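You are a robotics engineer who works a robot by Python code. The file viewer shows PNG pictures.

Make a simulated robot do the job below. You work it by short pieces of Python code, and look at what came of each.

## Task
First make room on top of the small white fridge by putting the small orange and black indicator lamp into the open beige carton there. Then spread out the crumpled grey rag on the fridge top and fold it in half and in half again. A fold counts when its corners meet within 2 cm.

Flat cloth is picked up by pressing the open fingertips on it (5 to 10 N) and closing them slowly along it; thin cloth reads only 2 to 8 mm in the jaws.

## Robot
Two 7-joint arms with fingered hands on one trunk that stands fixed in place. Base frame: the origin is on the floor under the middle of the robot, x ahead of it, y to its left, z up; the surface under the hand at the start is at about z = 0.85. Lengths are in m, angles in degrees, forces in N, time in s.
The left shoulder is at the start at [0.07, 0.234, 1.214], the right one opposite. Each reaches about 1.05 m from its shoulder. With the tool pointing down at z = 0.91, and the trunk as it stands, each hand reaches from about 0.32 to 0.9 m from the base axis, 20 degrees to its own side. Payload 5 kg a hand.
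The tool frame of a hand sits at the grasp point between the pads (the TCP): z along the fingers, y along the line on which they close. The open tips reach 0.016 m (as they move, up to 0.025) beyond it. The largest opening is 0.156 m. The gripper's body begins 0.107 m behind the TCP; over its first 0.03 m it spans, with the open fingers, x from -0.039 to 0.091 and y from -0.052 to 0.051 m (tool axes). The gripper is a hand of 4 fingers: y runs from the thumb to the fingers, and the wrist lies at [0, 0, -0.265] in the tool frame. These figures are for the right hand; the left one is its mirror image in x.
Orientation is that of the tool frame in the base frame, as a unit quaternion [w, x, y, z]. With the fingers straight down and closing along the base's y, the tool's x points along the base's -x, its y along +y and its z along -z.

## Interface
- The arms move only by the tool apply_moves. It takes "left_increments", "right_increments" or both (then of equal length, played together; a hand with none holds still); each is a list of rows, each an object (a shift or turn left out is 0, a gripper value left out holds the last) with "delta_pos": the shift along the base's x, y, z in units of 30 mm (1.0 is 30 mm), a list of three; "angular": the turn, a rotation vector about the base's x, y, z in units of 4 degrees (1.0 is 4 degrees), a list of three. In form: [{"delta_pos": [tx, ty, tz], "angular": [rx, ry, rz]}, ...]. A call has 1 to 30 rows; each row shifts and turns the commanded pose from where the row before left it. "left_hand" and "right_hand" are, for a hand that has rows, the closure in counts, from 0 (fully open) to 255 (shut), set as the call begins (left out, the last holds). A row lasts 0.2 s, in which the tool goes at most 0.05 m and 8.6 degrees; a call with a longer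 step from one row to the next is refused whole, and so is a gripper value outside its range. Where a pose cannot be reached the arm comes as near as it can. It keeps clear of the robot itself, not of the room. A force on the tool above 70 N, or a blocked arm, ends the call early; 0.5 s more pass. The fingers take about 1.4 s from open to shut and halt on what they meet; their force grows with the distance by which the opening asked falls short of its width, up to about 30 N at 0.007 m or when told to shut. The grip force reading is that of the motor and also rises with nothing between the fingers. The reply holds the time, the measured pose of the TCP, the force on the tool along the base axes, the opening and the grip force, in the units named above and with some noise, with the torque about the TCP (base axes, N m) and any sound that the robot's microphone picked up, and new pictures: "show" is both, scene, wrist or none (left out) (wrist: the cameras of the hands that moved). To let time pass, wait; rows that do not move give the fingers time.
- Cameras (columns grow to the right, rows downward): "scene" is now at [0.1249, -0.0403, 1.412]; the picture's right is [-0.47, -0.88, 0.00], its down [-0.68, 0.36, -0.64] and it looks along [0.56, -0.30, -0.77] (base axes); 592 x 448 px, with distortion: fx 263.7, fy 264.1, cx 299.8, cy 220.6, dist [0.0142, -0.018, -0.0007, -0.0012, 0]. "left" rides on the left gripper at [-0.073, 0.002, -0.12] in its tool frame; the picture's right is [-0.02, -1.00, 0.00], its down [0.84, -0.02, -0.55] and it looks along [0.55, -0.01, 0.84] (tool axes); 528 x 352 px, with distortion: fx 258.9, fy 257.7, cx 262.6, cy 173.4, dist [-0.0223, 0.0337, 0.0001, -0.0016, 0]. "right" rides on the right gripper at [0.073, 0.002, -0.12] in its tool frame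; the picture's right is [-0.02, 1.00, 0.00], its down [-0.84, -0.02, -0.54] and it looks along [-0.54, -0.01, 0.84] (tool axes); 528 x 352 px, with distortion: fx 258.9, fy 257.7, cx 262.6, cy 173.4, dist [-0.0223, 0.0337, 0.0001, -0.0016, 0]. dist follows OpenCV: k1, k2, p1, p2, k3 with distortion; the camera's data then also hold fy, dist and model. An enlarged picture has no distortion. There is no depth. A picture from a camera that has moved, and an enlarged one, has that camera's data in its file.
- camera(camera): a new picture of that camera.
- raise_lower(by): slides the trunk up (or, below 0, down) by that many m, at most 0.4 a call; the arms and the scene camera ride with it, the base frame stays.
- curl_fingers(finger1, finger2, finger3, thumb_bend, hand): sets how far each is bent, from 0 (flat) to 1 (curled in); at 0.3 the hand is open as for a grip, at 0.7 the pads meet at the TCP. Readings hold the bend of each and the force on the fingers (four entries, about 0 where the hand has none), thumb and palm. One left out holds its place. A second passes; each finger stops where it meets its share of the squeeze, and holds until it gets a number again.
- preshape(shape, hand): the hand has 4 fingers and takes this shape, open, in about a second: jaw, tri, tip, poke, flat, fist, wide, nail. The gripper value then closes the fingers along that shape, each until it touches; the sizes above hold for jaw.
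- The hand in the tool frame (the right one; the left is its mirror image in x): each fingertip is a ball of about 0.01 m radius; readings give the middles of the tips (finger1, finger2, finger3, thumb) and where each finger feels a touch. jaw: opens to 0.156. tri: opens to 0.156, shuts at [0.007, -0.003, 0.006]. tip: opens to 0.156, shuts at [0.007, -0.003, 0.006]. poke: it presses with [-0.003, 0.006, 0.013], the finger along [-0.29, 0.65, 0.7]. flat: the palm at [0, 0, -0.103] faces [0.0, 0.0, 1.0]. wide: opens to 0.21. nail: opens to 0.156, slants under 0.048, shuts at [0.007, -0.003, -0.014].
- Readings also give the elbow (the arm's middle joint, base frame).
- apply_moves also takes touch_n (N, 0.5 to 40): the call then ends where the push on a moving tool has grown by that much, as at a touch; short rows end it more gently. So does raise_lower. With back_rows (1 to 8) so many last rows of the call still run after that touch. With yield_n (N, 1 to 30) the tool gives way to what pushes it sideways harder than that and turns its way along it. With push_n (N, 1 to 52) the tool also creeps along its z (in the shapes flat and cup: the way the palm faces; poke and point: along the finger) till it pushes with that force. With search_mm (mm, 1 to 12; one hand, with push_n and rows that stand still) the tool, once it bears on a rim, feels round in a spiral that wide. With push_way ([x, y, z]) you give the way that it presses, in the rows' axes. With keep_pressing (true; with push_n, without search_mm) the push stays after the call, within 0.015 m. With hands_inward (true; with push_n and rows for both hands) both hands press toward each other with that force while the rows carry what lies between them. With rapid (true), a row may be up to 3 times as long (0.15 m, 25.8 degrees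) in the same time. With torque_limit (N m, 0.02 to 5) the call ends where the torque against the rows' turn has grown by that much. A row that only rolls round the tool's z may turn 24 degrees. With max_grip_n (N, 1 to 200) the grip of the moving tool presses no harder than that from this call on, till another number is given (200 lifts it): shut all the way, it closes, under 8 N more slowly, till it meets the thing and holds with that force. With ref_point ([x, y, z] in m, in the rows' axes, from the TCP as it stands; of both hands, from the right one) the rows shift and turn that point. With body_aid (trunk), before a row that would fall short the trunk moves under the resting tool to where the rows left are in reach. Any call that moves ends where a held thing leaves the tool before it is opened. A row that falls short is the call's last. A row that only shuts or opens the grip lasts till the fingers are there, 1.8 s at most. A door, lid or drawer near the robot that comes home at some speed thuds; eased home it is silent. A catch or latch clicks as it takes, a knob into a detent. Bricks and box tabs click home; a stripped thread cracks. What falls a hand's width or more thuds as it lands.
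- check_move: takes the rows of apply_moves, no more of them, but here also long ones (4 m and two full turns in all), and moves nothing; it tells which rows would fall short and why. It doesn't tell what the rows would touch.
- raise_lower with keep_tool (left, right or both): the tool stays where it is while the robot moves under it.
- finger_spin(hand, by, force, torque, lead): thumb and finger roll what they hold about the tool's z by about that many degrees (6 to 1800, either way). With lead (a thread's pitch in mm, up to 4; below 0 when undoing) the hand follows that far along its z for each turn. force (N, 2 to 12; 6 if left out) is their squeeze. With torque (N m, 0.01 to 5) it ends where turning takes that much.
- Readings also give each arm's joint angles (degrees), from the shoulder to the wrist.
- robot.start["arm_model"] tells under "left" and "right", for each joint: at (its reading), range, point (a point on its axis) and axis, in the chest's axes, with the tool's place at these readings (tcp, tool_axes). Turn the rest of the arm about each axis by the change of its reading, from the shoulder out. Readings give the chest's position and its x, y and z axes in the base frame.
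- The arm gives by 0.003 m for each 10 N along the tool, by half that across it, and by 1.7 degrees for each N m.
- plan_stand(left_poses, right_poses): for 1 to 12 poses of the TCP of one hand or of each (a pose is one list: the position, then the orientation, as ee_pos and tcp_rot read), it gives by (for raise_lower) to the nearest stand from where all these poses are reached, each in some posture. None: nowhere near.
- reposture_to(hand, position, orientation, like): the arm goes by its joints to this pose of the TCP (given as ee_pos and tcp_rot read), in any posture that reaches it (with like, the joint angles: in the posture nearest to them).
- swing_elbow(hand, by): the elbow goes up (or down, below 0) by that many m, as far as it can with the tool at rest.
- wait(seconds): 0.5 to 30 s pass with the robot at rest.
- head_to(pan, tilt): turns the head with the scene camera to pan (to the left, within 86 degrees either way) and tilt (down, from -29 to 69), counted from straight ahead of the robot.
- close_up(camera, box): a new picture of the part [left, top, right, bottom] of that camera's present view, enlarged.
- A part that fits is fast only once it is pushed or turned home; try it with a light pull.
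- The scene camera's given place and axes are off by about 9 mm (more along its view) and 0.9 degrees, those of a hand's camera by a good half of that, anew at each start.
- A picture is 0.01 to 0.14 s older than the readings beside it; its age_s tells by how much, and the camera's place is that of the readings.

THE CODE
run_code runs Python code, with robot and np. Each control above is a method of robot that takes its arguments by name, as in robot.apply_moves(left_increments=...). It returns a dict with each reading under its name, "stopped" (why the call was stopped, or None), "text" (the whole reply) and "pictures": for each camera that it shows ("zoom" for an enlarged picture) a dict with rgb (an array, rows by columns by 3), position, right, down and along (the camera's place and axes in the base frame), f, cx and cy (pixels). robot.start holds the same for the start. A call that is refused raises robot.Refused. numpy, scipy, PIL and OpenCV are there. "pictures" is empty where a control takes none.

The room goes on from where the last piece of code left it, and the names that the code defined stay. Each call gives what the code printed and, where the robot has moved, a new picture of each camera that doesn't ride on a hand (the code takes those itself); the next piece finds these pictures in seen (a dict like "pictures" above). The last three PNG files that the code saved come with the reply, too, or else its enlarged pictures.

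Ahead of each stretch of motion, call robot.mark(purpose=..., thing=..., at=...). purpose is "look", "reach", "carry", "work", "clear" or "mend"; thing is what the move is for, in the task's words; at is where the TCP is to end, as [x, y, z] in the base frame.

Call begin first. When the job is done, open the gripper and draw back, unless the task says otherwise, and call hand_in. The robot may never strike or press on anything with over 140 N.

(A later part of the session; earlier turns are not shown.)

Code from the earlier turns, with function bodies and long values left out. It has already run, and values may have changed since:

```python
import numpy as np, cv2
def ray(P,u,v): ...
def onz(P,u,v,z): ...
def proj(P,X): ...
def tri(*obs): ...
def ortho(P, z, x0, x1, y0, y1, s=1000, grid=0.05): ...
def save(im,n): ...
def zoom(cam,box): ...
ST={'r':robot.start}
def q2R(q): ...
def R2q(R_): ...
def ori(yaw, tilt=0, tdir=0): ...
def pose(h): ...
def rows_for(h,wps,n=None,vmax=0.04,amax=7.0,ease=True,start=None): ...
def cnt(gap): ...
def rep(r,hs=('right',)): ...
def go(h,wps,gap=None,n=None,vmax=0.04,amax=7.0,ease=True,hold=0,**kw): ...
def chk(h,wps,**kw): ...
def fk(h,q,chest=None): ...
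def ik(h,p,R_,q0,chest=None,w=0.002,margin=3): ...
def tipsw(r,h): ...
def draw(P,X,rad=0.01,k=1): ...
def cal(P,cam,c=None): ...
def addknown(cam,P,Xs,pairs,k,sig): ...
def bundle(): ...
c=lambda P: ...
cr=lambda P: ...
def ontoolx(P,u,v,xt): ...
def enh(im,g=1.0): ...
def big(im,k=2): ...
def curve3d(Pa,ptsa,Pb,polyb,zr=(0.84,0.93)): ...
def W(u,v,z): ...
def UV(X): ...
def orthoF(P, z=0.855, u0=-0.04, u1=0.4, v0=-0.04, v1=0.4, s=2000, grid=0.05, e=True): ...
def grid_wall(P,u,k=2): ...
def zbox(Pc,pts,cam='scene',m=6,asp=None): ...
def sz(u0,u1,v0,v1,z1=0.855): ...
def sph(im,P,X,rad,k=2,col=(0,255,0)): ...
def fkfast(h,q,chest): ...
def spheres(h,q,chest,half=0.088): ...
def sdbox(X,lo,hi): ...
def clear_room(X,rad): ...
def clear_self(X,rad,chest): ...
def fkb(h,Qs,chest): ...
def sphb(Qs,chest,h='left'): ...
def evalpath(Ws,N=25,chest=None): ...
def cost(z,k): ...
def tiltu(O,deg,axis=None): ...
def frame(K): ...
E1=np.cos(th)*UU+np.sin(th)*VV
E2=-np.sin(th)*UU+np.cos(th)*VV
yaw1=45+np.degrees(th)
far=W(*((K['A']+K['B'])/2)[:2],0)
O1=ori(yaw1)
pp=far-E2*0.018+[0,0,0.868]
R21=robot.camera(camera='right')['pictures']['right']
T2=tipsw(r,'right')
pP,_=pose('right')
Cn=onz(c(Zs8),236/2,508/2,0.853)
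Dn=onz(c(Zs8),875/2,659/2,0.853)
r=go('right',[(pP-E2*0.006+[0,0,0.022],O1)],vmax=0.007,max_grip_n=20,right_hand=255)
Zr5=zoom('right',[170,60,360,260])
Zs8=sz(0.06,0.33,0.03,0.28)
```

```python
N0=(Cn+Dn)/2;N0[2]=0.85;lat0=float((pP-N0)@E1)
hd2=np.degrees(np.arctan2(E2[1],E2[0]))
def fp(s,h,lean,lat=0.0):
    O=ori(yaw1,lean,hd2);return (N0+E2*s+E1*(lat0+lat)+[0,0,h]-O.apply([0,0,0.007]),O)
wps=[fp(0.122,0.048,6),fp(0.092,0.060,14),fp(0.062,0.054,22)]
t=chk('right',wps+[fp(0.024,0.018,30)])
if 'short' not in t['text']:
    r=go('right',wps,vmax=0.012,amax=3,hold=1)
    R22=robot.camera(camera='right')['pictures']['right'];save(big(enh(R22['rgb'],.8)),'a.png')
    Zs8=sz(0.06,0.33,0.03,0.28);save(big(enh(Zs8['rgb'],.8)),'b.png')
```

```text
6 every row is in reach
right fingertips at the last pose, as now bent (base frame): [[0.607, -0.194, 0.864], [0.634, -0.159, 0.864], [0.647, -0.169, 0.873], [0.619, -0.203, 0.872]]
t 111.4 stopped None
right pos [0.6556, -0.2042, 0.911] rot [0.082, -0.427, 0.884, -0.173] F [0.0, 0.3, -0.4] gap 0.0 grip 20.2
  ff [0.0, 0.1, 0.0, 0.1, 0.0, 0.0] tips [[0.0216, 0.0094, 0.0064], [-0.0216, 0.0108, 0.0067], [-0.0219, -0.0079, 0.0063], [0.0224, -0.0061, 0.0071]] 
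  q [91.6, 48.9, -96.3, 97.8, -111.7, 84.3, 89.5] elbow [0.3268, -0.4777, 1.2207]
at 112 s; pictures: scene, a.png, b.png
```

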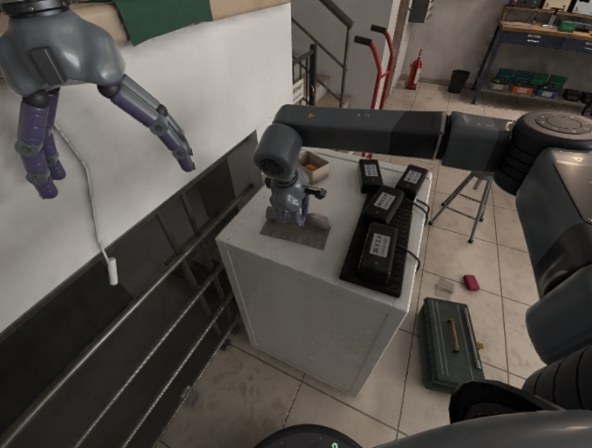

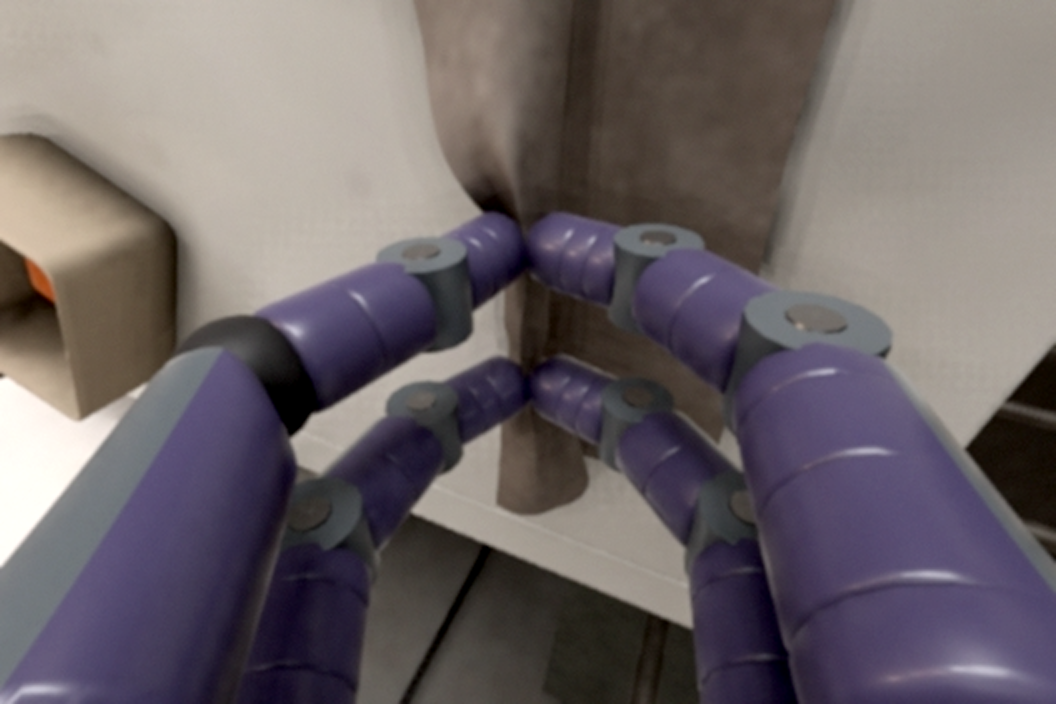

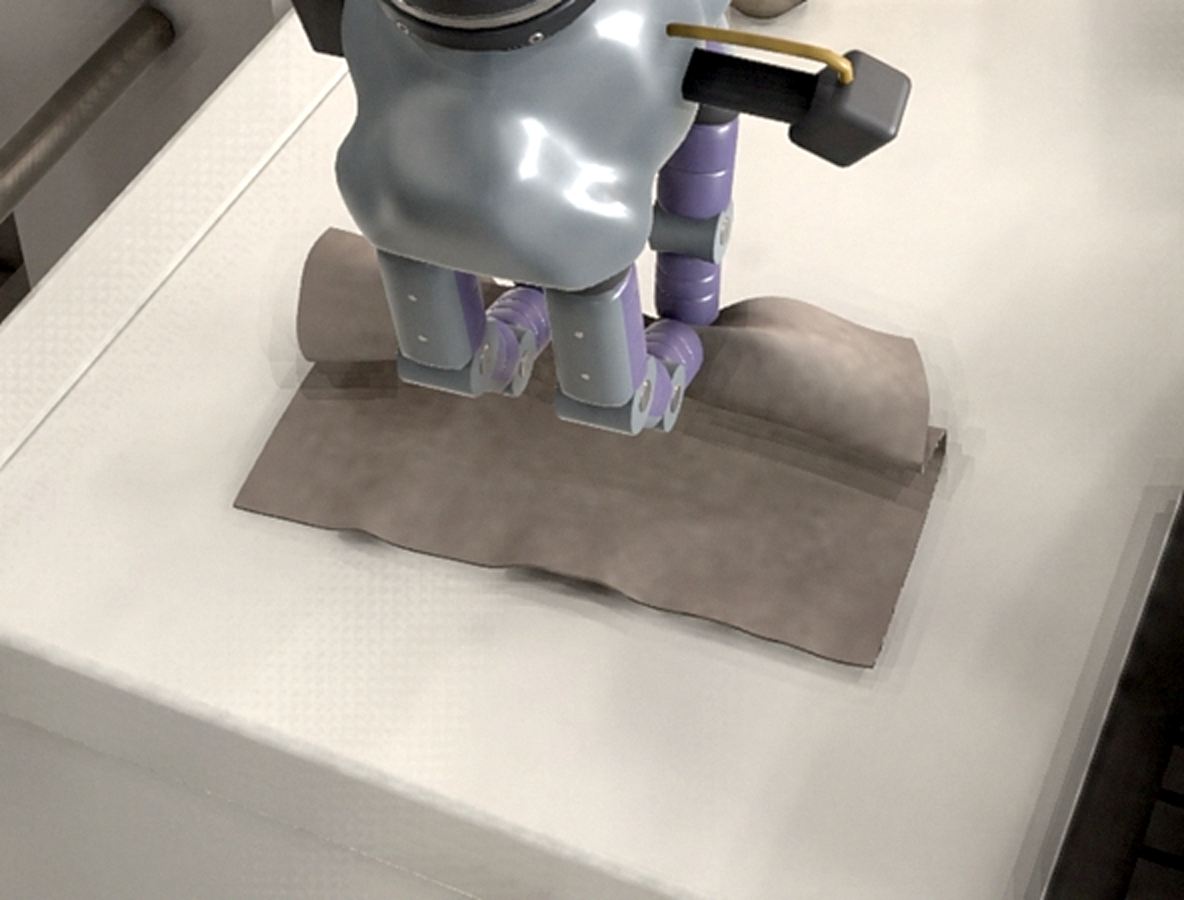

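```python
def SL(X): X=np.array(X);return np.array([(X-N0)@E1,(X-N0)@E2,X[2]-0.85])
print('fold right',SL(onz(c(Zs8),946/2,430/2,0.858)),'D',SL(onz(c(Zs8),874/2,666/2,0.853)),'C',SL(onz(c(Zs8),234/2,506/2,0.853)))
r=go('right',[fp(0.042,0.042,27),fp(0.030,0.028,30)],vmax=0.010,amax=3,hold=2)
R22=robot.camera(camera='right')['pictures']['right'];save(big(enh(R22['rgb'],.8)),'a.png')
Zs8=sz(0.08,0.33,0.04,0.2);save(big(enh(Zs8['rgb'],.8)),'b.png')
p_,Q_=pose('right');print('pinch',SL(p_+Q_.apply([0,0,0.007])))
```

```text
fold right [0.0957 0.0898 0.008 ] D [ 0.0971 -0.001   0.003 ] C [-0.0976 -0.0002  0.003 ]
t 113.5 stopped None
right pos [0.6286, -0.1834, 0.8844] rot [0.115, -0.422, 0.869, -0.23] F [-0.3, 0.6, 0.0] gap 0.0 grip 19.8
  ff [0.0, 0.0, 0.0, 0.1, 0.0, 0.0] tips [[0.0216, 0.0094, 0.0064], [-0.0216, 0.0108, 0.0067], [-0.0219, -0.0079, 0.0063], [0.0224, -0.0061, 0.0071]] 
  q [90.6, 46.9, -100.1, 105.6, -122.0, 85.1, 100.9] elbow [0.3342, -0.4691, 1.2154]
pinch [-0.0014  0.0296  0.0283]
at 114 s; pictures: scene, a.png, b.png
```

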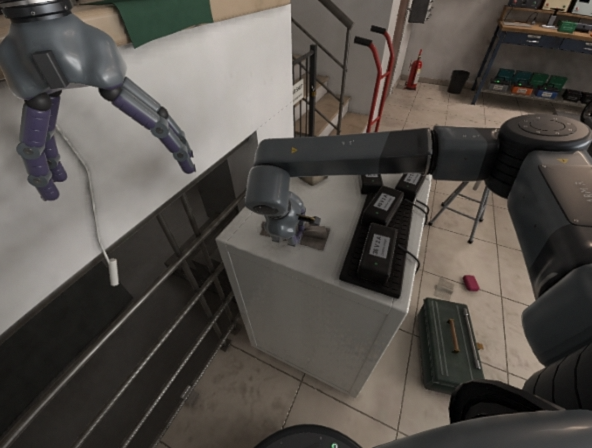

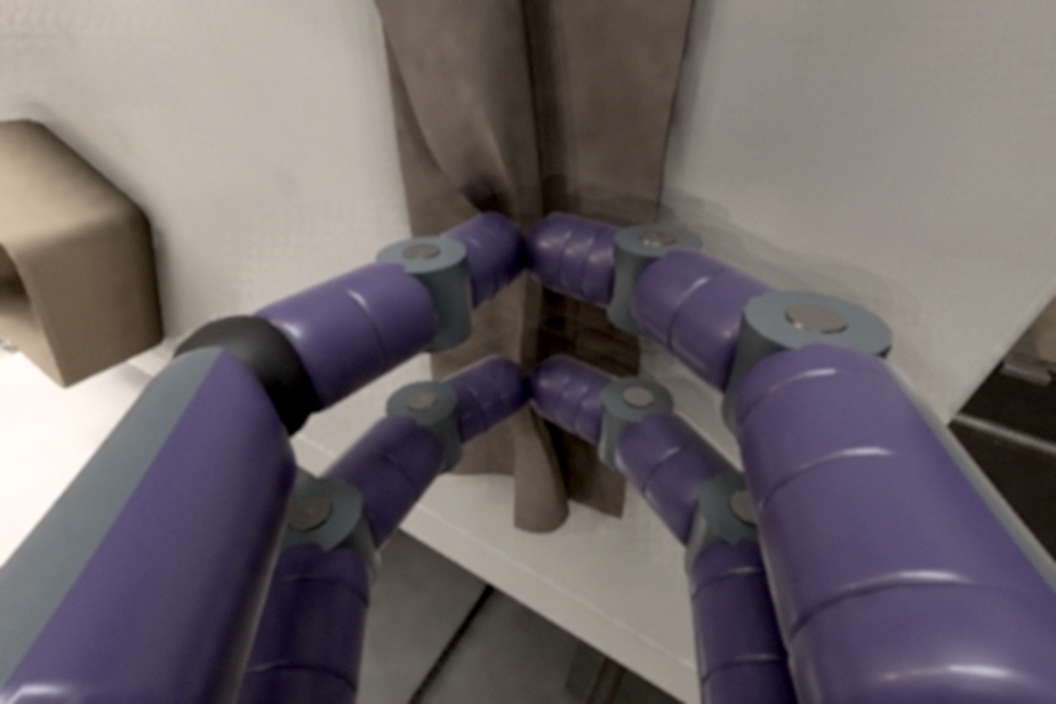

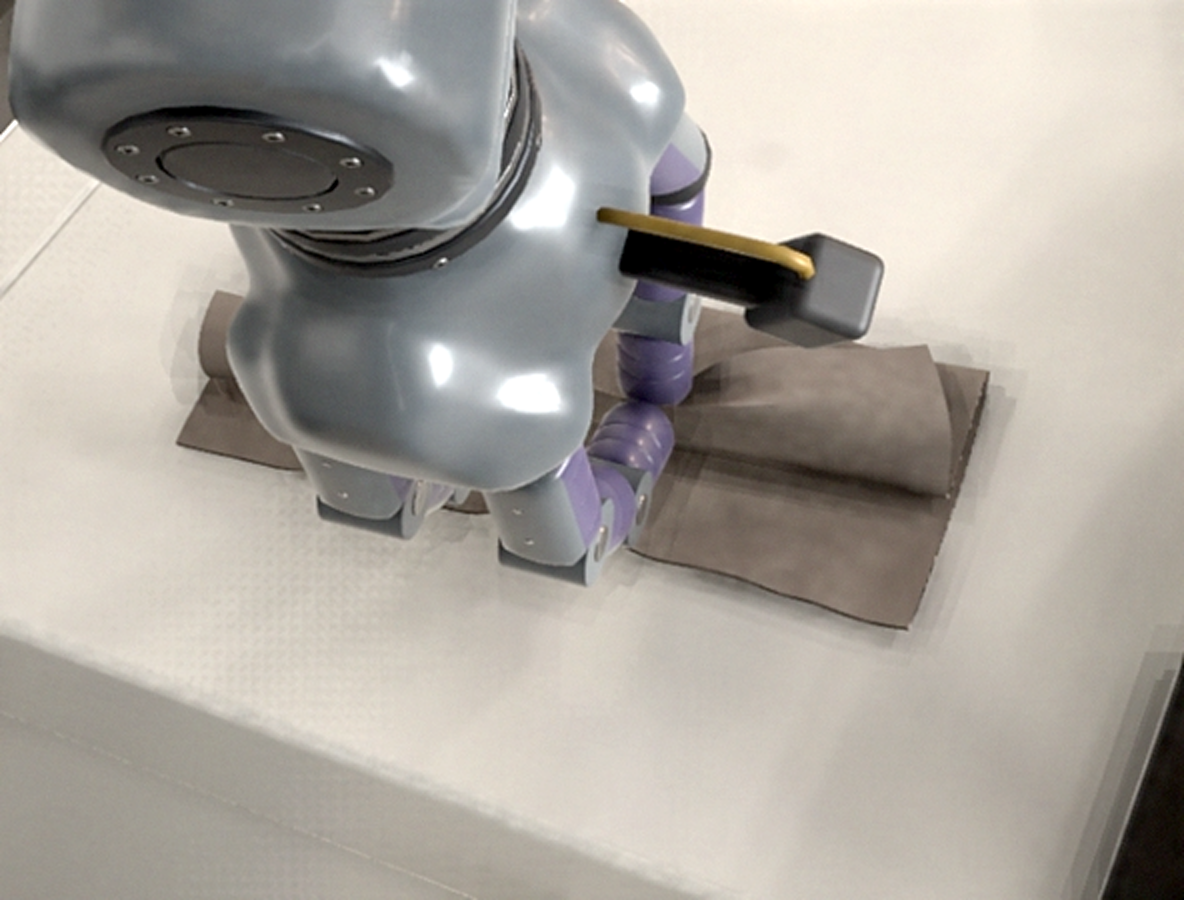

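```python
print('fold right',SL(onz(c(Zs8),988/2,372/2,0.858)),'D',SL(onz(c(Zs8),908/2,629/2,0.853)),'C',SL(onz(c(Zs8),177/2,443/2,0.853)))
r=go('right',[fp(0.0225,0.020,35)],vmax=0.006,amax=3,hold=1)
Zs8=sz(0.08,0.33,0.04,0.2);save(big(enh(Zs8['rgb'],.8)),'a.png')
print('fold',SL(onz(c(Zs8),988/2,372/2,0.858)))
R22=robot.camera(camera='right')['pictures']['right'];save(big(enh(R22['rgb'],.8)),'b.png')
```

```text
fold right [0.0962 0.0834 0.008 ] D [ 0.097  -0.0022  0.003 ] C [-0.0976 -0.0005  0.003 ]
t 114.8 stopped None
right pos [0.6239, -0.1781, 0.876] rot [0.129, -0.418, 0.856, -0.274] F [0.2, -0.3, 0.6] gap 0.0 grip 19.9
  ff [0.0, 0.1, 0.0, 0.1, 0.1, 0.0] tips [[0.0216, 0.0094, 0.0064], [-0.0216, 0.0108, 0.0067], [-0.0219, -0.0079, 0.0063], [0.0224, -0.0061, 0.0071]] 
  q [90.3, 44.6, -102.0, 107.6, -127.8, 87.4, 105.6] elbow [0.3444, -0.4551, 1.216]
fold [0.0962 0.0834 0.008 ]
at 115 s; pictures: scene, a.png, b.png
```

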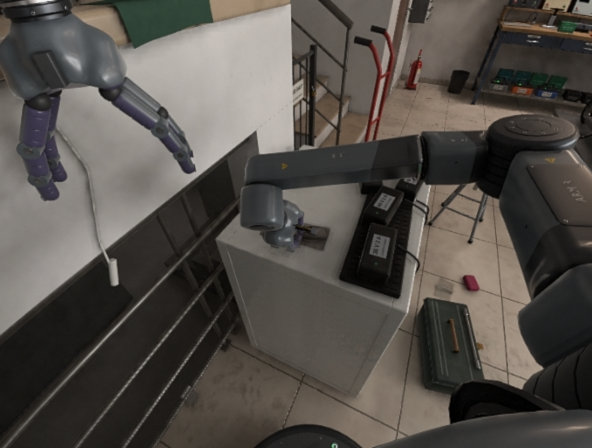

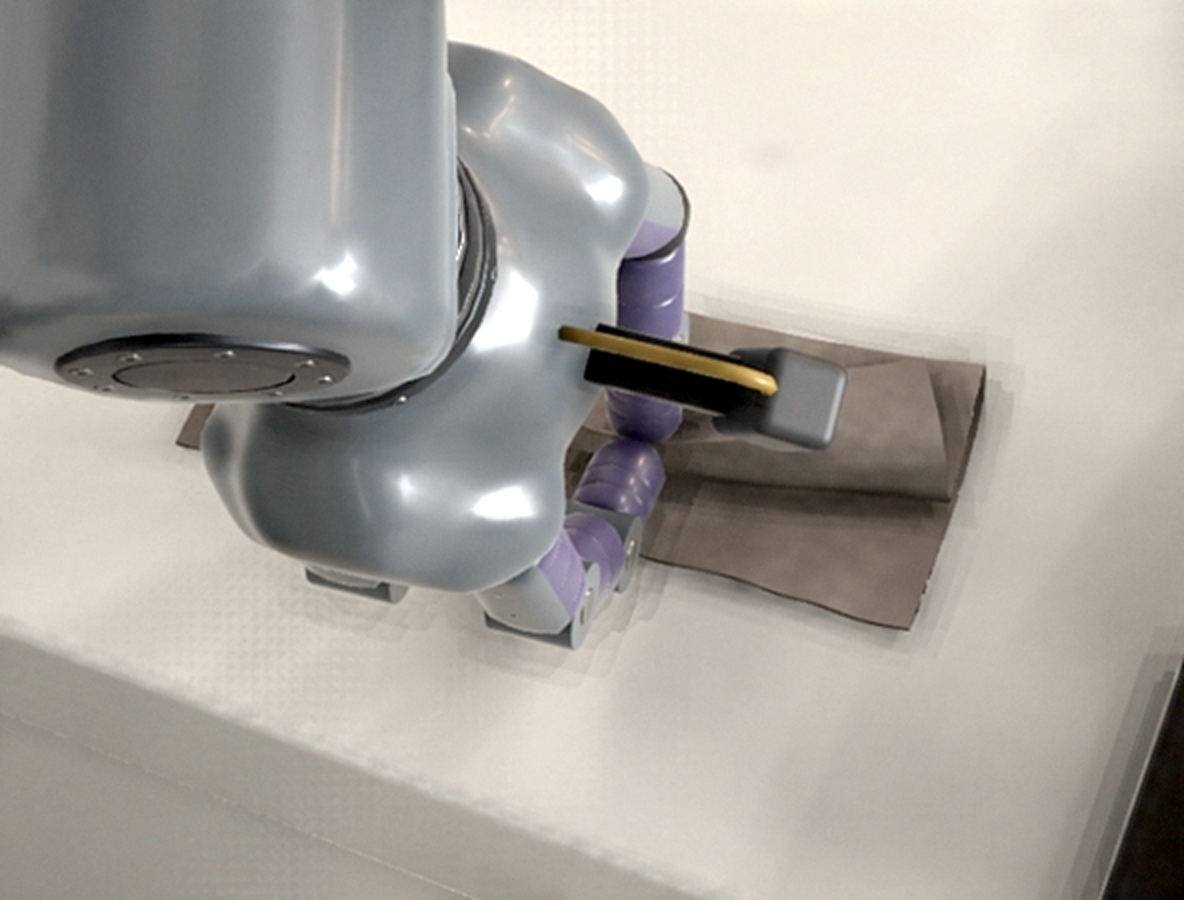

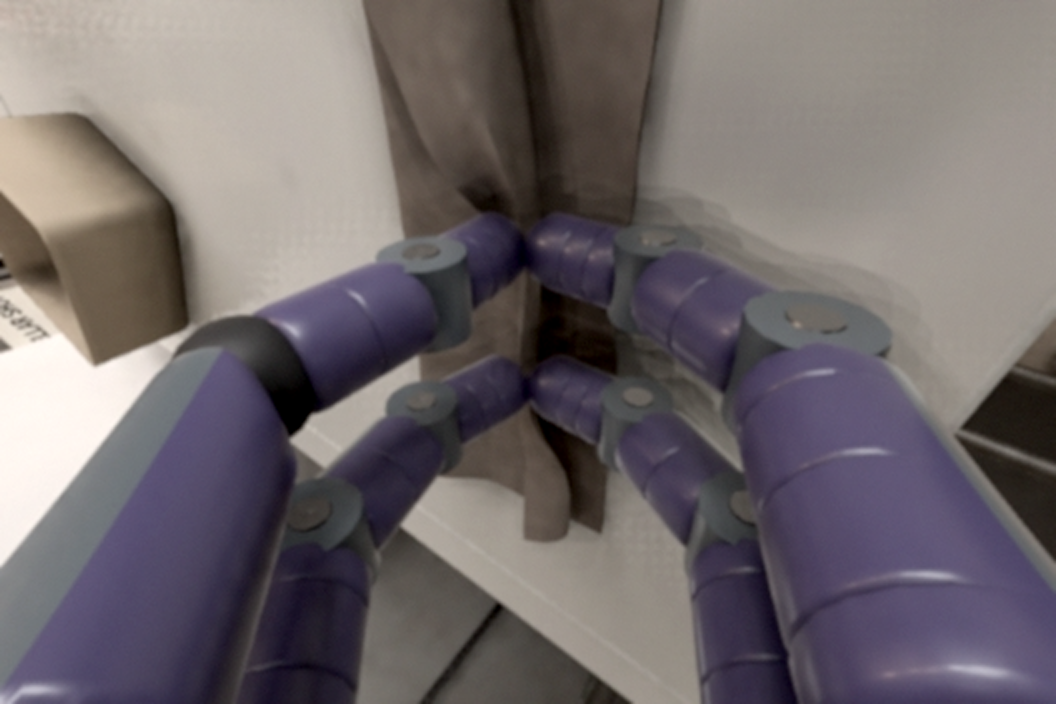

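```python
def ft(s,h,lean,g=0.016,lat=0.0):
    O=ori(yaw1,lean,hd2);return (N0+E2*s+E1*(lat0+lat)+[0,0,h]-O.apply([0,-(g/2+0.01),0.006]),O)
robot.mark(purpose='work',thing='grey rag',at=list(map(float,ft(-0.02,0.06,0)[0])))
r=go('right',[ft(0.036,0.034,29),ft(0.034,0.023,11),ft(0.025,0.0185,0),ft(0.0,0.0185,0),ft(-0.012,0.035,0),ft(-0.015,0.075,0)],gap=0.016,vmax=0.012,amax=7,ease=False,hold=1,max_grip_n=200)
Zs8=sz(0.08,0.33,0.04,0.2);save(big(enh(Zs8['rgb'],.8)),'a.png')
R22=robot.camera(camera='right')['pictures']['right'];save(big(enh(R22['rgb'],.8)),'b.png')
```

```text
t 118.1 stopped None
right pos [0.5813, -0.1453, 0.9329] rot [0.001, -0.437, 0.9, 0.001] F [0.4, 0.0, 1.0] gap 0.0152 grip 0.1
  ff [0.1, 0.0, 0.0, 0.1, 0.0, 0.1] tips [[0.0224, 0.0184, 0.0063], [-0.0212, 0.0178, 0.0068], [-0.0222, -0.0173, 0.0059], [0.0222, -0.0161, 0.0051]] 
  q [89.7, 49.8, -91.9, 97.3, -90.4, 87.7, 85.6] elbow [0.3214, -0.4807, 1.2125]
at 118 s; pictures: scene, a.png, b.png
```

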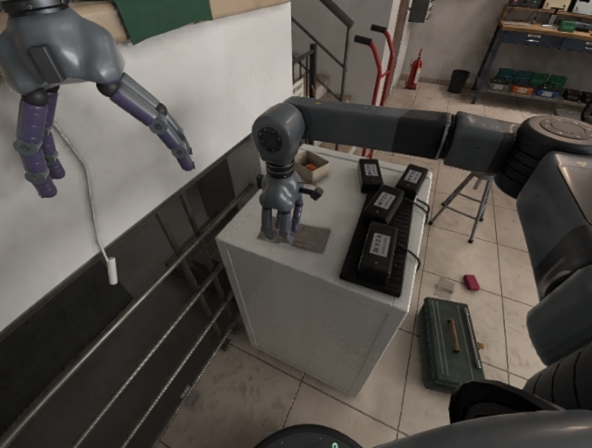

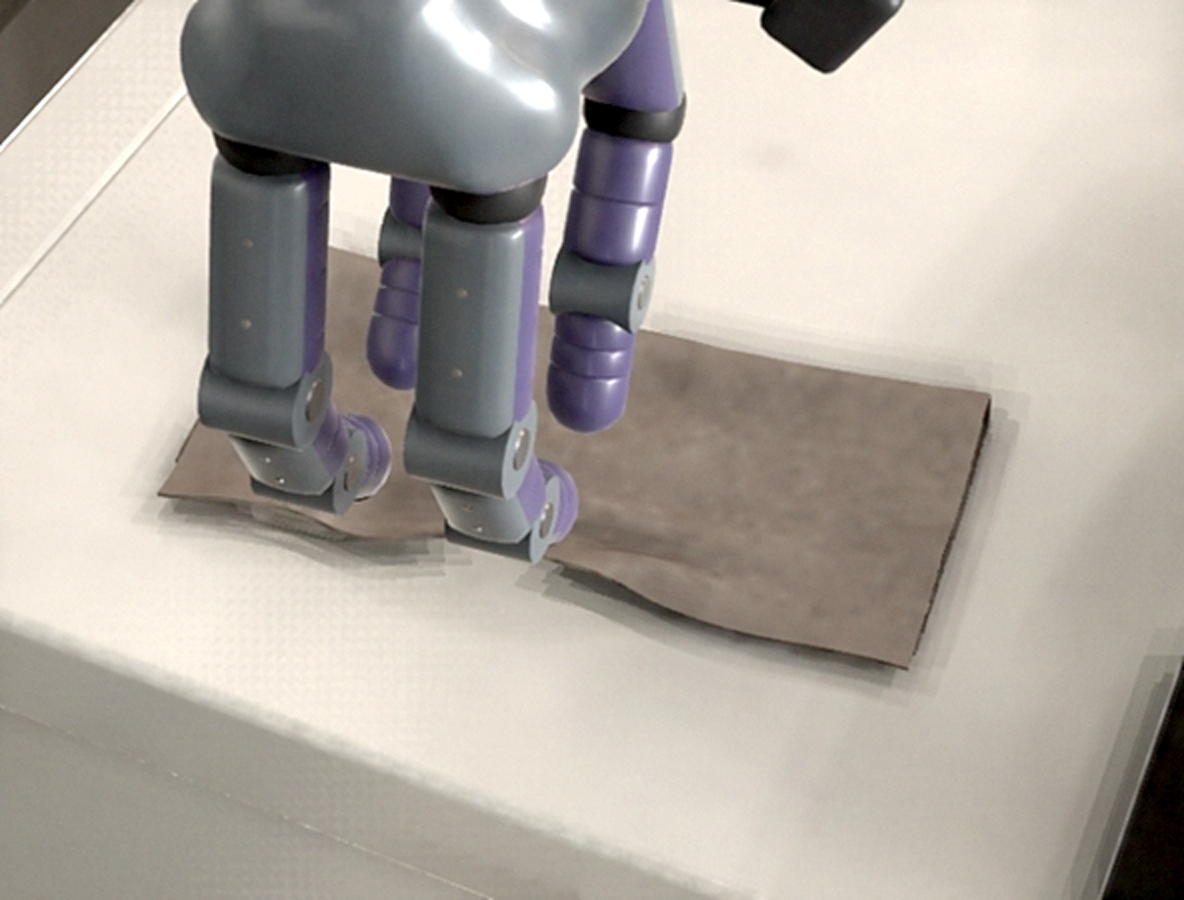

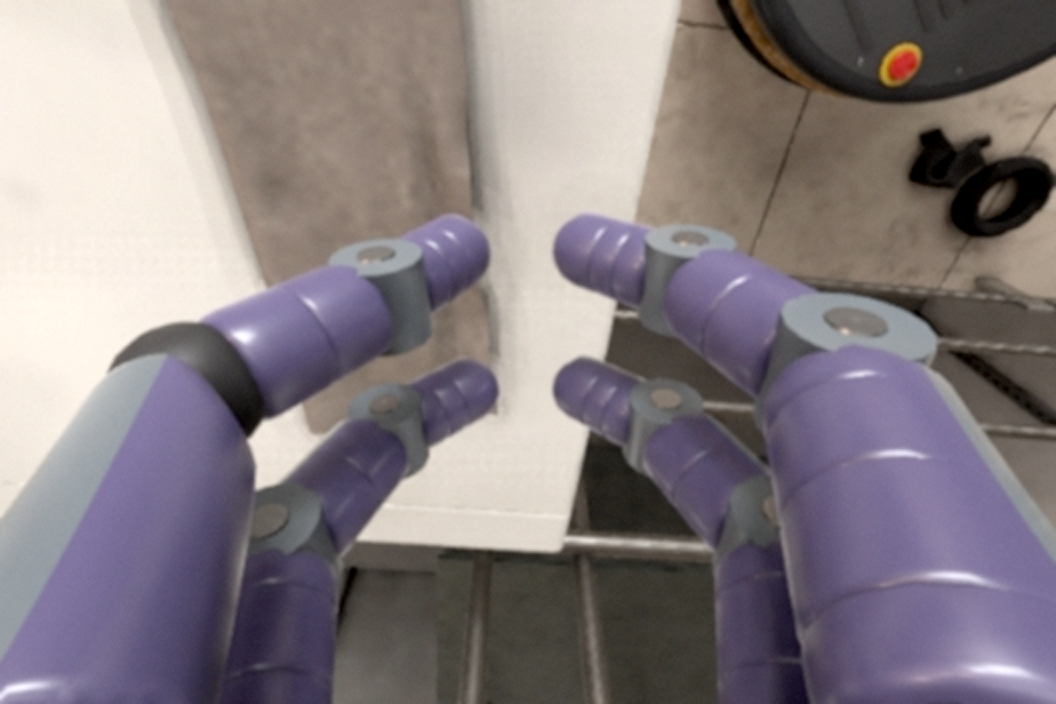

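```python
r22=ST['r']
S6=robot.camera(camera='scene')['pictures']['scene']
def zat(X,w=30,cam='scene',P=None):
    P=P if P is not None else S6
    uv=proj(cal(P,cam),X)[0];h=w*P['rgb'].shape[0]/P['rgb'].shape[1]
    return zoom(cam,[int(uv[0]-w/2),int(uv[1]-h/2),int(uv[0]+w/2),int(uv[1]+h/2)])
Za=zat(N0-E1*0.09+E2*0.0+[0,0,.004],30);Zb=zat(N0+E1*0.09+E2*0.025+[0,0,.004],44)
save(big(enh(Za['rgb'],.8)),'a.png');save(big(enh(Zb['rgb'],.8)),'b.png')
for n,(u,v,z) in dict(Btop=(159,494,.856),C=(176,461,.853),Atop=(907,668,.856),foldR=(990,394,.857),foldM=(645,330,.857),foldL=(330,247,.857)).items(): print(n,SL(onz(c(Zs8),u/2,v/2,z)))
save(orthoF(c(Zs8),0.855,0.08,0.34,0.03,0.2,s=4000,grid=0.02),'c.png')
```

```text
Btop [-0.0945 -0.0215  0.006 ]
C [-0.0966 -0.0074  0.003 ]
Atop [ 0.0998 -0.0175  0.006 ]
foldR [0.0978 0.0761 0.007 ]
foldM [0.0049 0.0709 0.007 ]
foldL [-0.0873  0.075   0.007 ]
at 118 s; pictures: a.png, b.png, c.png
```

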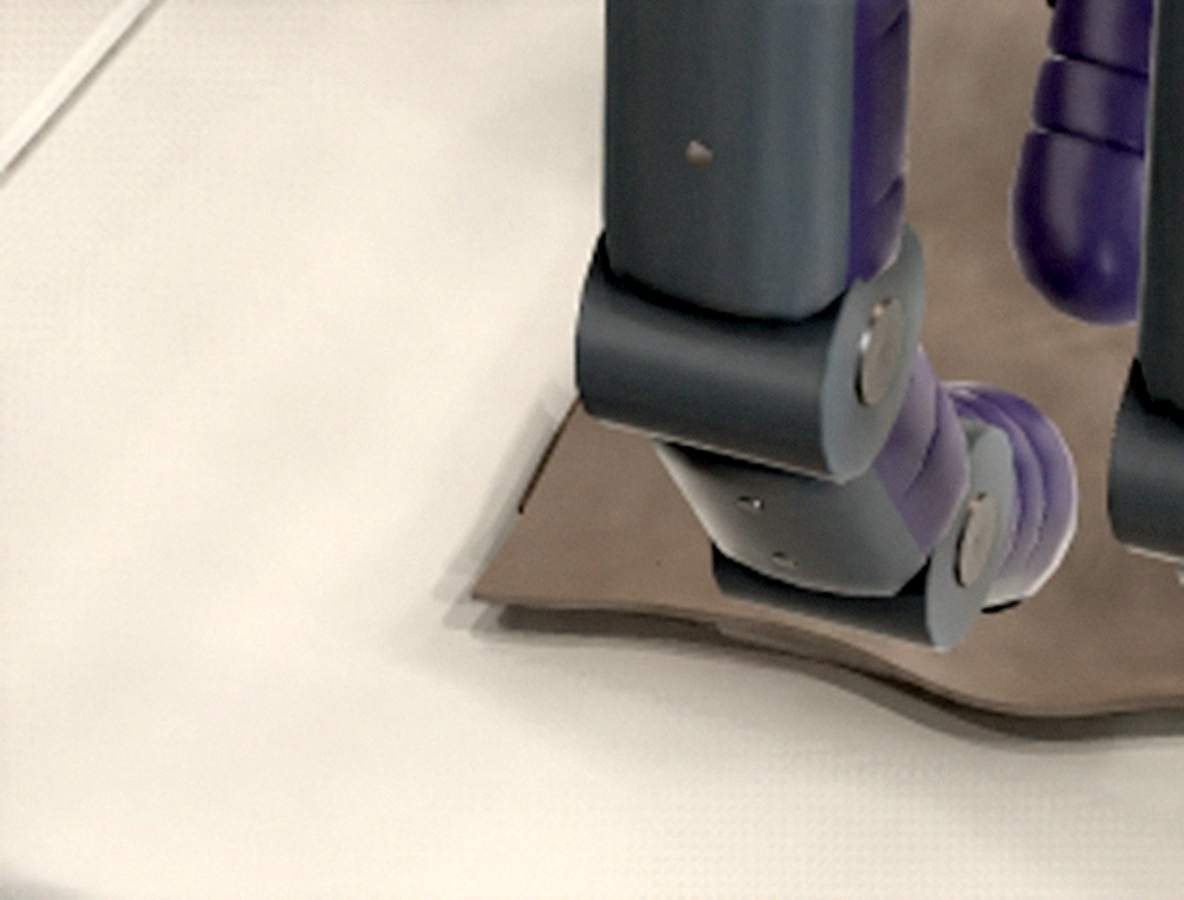

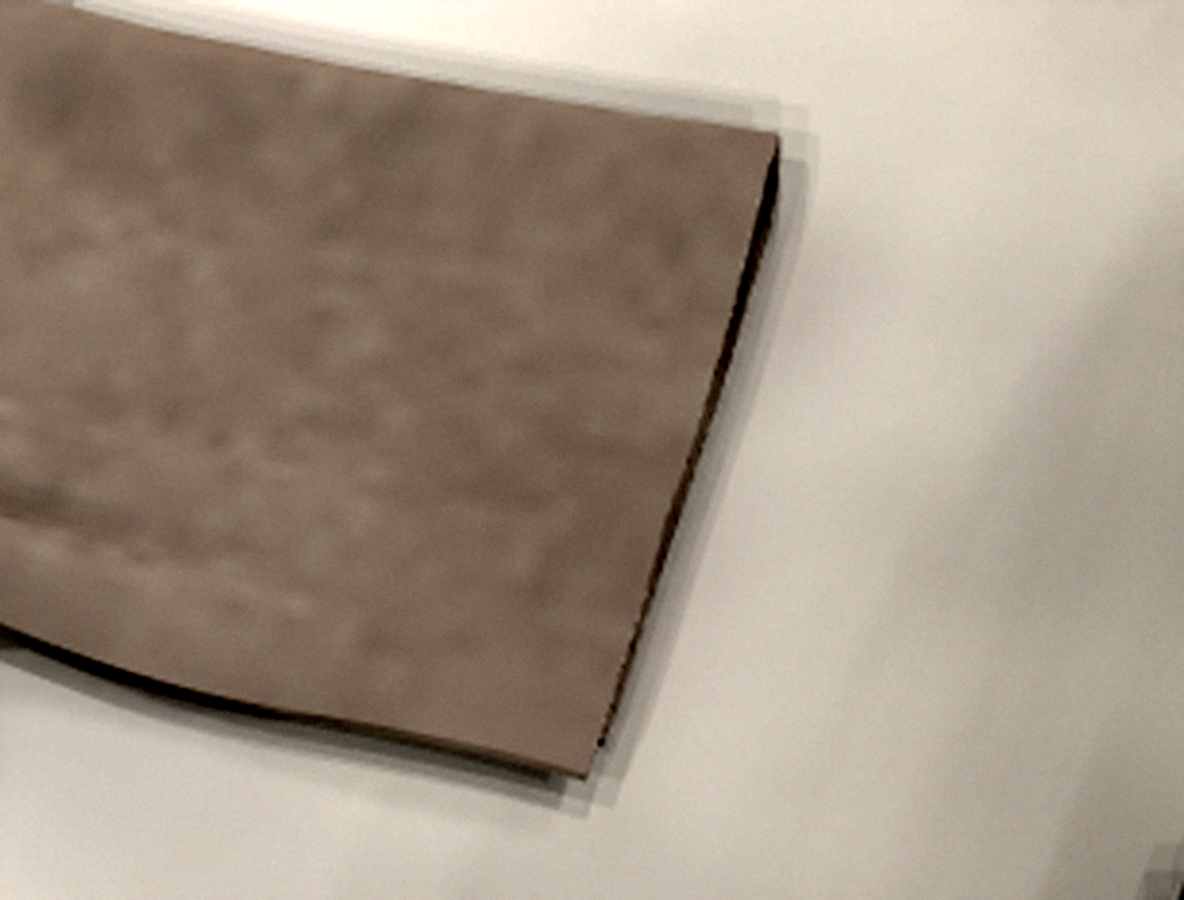

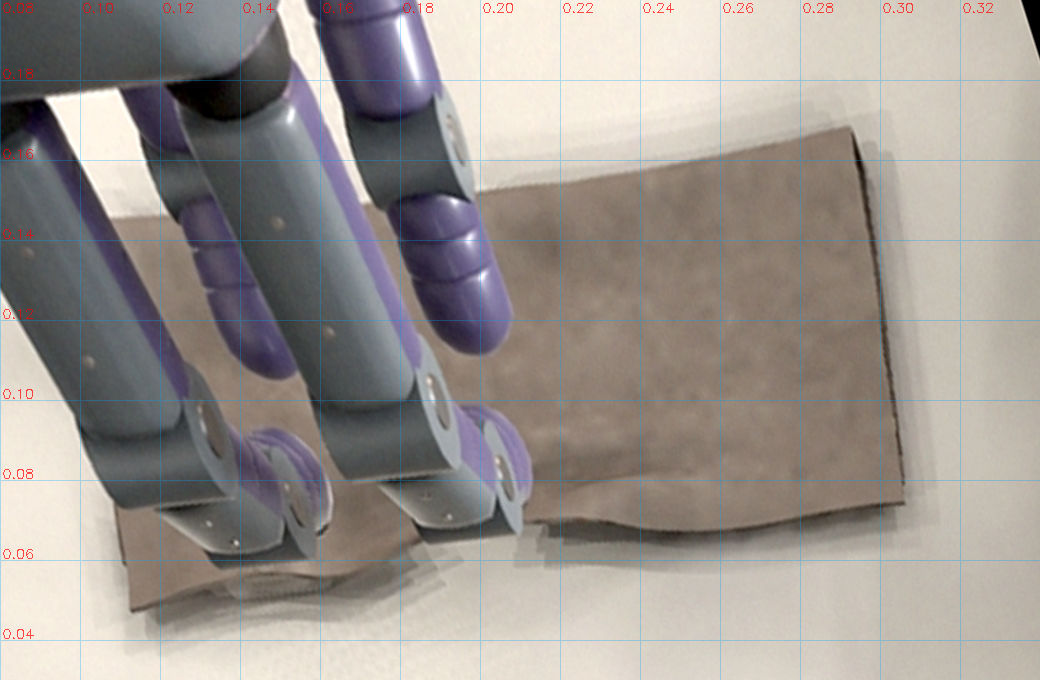

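```python
print('D',SL(onz(c(Zb),603/2,745/2,0.853)),'A',SL(onz(c(Zb),586/2,777/2,0.855)),'C',SL(onz(c(Za),521/2,512/2,0.853)),'B',SL(onz(c(Za),471/2,597/2,0.855)))
O2=ori(yaw1+90)
def PS(l,s,z): return N0+E1*l+E2*s+[0,0,z-0.85]
robot.mark(purpose='work',thing='grey rag',at=list(map(float,PS(0.002,-0.034,0.867))))
r=go('right',[(PS(0.001,-0.05,0.91),ori(yaw1+55)),(PS(0.002,-0.059,0.882),O2)],gap=0.125,vmax=0.03,amax=8,hold=1)
Zs9=sz(0.08,0.33,0.0,0.18);T2=tipsw(r,'right');T2[:,2]=0.853;print([SL(t) for t in T2])
save(draw(c({**Zs9,'rgb':enh(Zs9['rgb'],.8)}),T2,rad=0.004,k=2),'a.png')
R23=robot.camera(camera='right')['pictures']['right'];save(draw(cr({**R23,'rgb':enh(R23['rgb'],.8)}),T2,rad=0.004,k=2),'b.png')
```

```text
D [ 0.1003 -0.0111  0.003 ] A [ 0.1    -0.0172  0.005 ] C [-0.0961 -0.0079  0.003 ] B [-0.0952 -0.0213  0.005 ]
t 121.1 stopped None
right pos [0.561, -0.1347, 0.8794] rot [0.0, 0.945, -0.328, -0.002] F [-0.8, 0.5, -0.2] gap 0.1225 grip 0.0
  ff [0.0, 0.1, 0.0, 0.0, 0.0, 0.0] tips [[0.022, 0.073, 0.0066], [-0.0217, 0.0714, 0.0061], [-0.0222, -0.0716, 0.0067], [0.0226, -0.0719, 0.0055]] 
  q [86.5, 49.7, -95.0, 99.7, -93.2, 82.9, -1.3] elbow [0.3251, -0.4828, 1.1974]
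[array([ 0.0751, -0.0353,  0.003 ]), array([ 0.0735, -0.079 ,  0.003 ]), array([-0.0695, -0.0792,  0.003 ]), array([-0.0698, -0.0344,  0.003 ])]
at 121 s; pictures: scene, a.png, b.png
```

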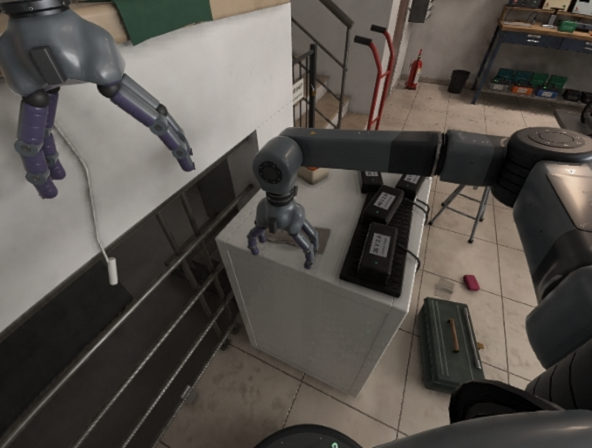

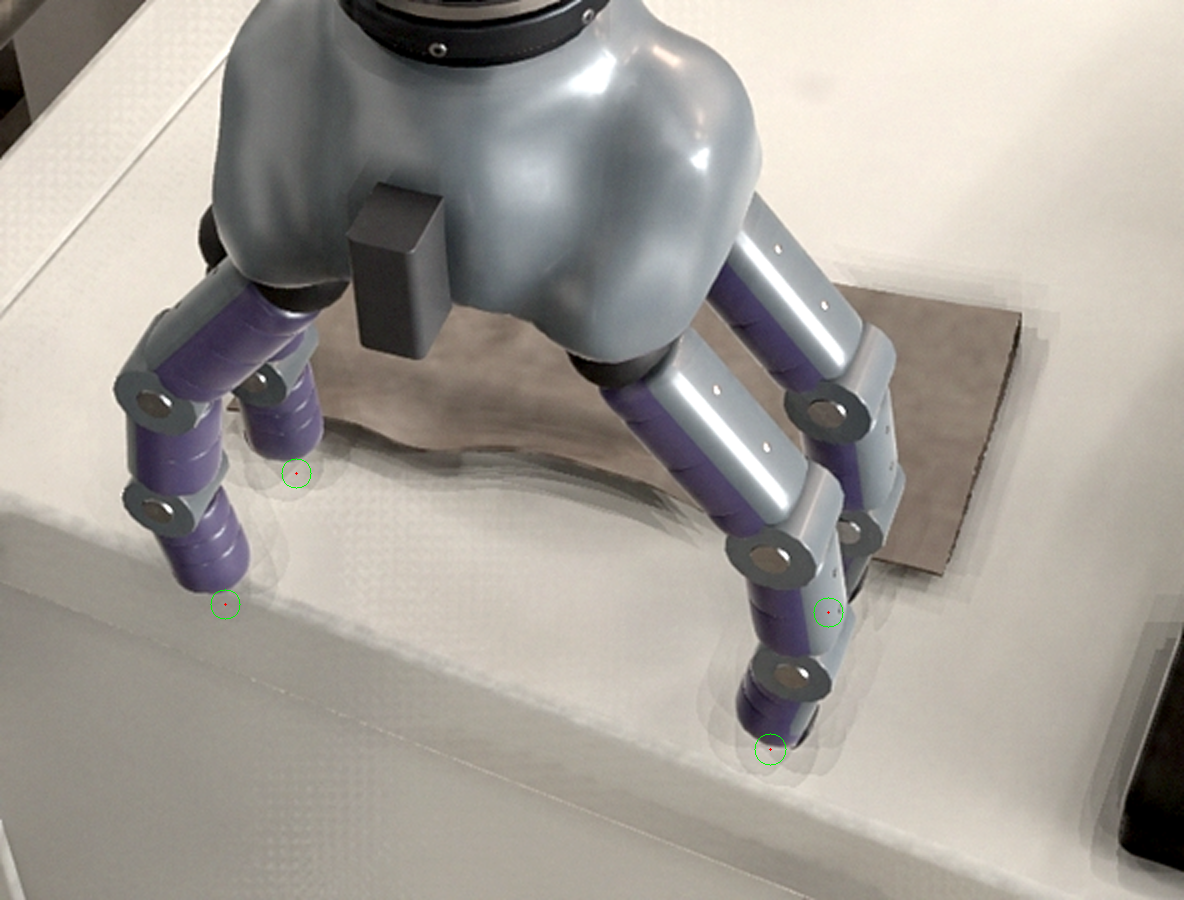

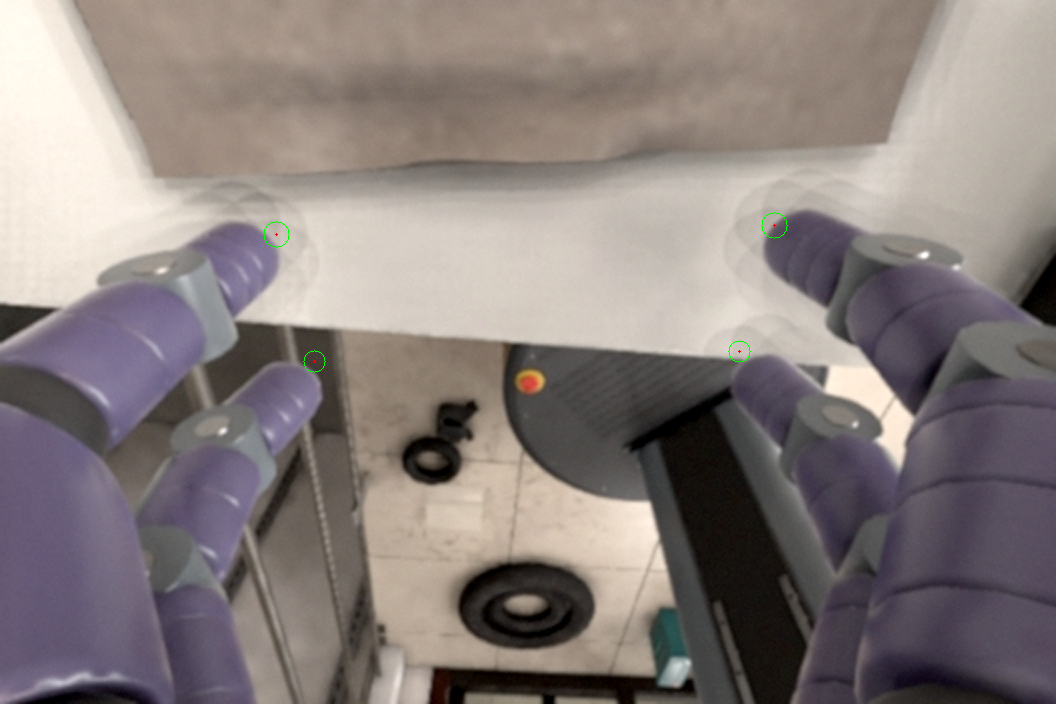

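```python
O2t=tiltu(O2,-2.5,E1)
r=go('right',[(PS(0.001,-0.057,0.864),O2t)],vmax=0.007,touch_n=2)
print([SL(t) for t in tipsw(r,'right')])
s_tip=np.mean([SL(t)[1] for t in tipsw(r,'right')[[0,3]]]);D_=-0.0125-s_tip;print(D_)
d=list(map(float,E2*D_/5/0.03))
r=rep(robot.apply_moves(right_increments=[{'delta_pos':d}]*5+[{}],push_n=2))
print([SL(t) for t in tipsw(r,'right')])
Zs9=sz(0.08,0.33,0.0,0.18);save(big(enh(Zs9['rgb'],.8)),'a.png')
R23=robot.camera(camera='right')['pictures']['right'];save(big(enh(R23['rgb'],.8)),'b.png')
```

```text
t 122.6 stopped stopped in row 4 (right hand): the force on the tool changed by as much as was asked; the commanded pose now lies on the row's line, as far along as the tool got
right pos [0.5616, -0.1341, 0.8659] rot [-0.004, 0.945, -0.326, -0.015] F [0.2, -0.6, 0.3] gap 0.1225 grip 0.1
  ff [0.3, 0.1, 0.0, 0.0, 0.0, 0.0] tips [[0.022, 0.073, 0.0066], [-0.0217, 0.0714, 0.0061], [-0.0222, -0.0716, 0.0067], [0.0226, -0.0719, 0.0055]] 
  q [85.1, 49.3, -95.1, 98.3, -92.7, 82.0, -2.8] elbow [0.3227, -0.4799, 1.1908]
[array([ 0.0742, -0.0351,  0.0088]), array([ 0.0727, -0.0788,  0.0106]), array([-0.0703, -0.0795,  0.0097]), array([-0.0707, -0.0347,  0.0095])]
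0.02240363635915599
t 123.9 stopped None
right pos [0.5792, -0.1473, 0.8671] rot [-0.002, 0.945, -0.327, -0.016] F [-1.3, 0.5, 2.6] gap 0.1244 grip 0.1
  ff [2.8, 0.1, 0.0, 0.0, 0.1, 0.1] tips [[0.022, 0.073, 0.0066], [-0.0217, 0.0714, 0.0061], [-0.0222, -0.0716, 0.0067], [0.0226, -0.0719, 0.0055]] 
  q [85.0, 49.2, -94.8, 95.2, -92.3, 82.3, -5.6] elbow [0.3221, -0.4787, 1.1928]
[array([ 0.0738, -0.0132,  0.0103]), array([ 0.0722, -0.0569,  0.0122]), array([-0.0708, -0.0574,  0.0106]), array([-0.0711, -0.0126,  0.0104])]
at 124 s; pictures: scene, a.png, b.png
```

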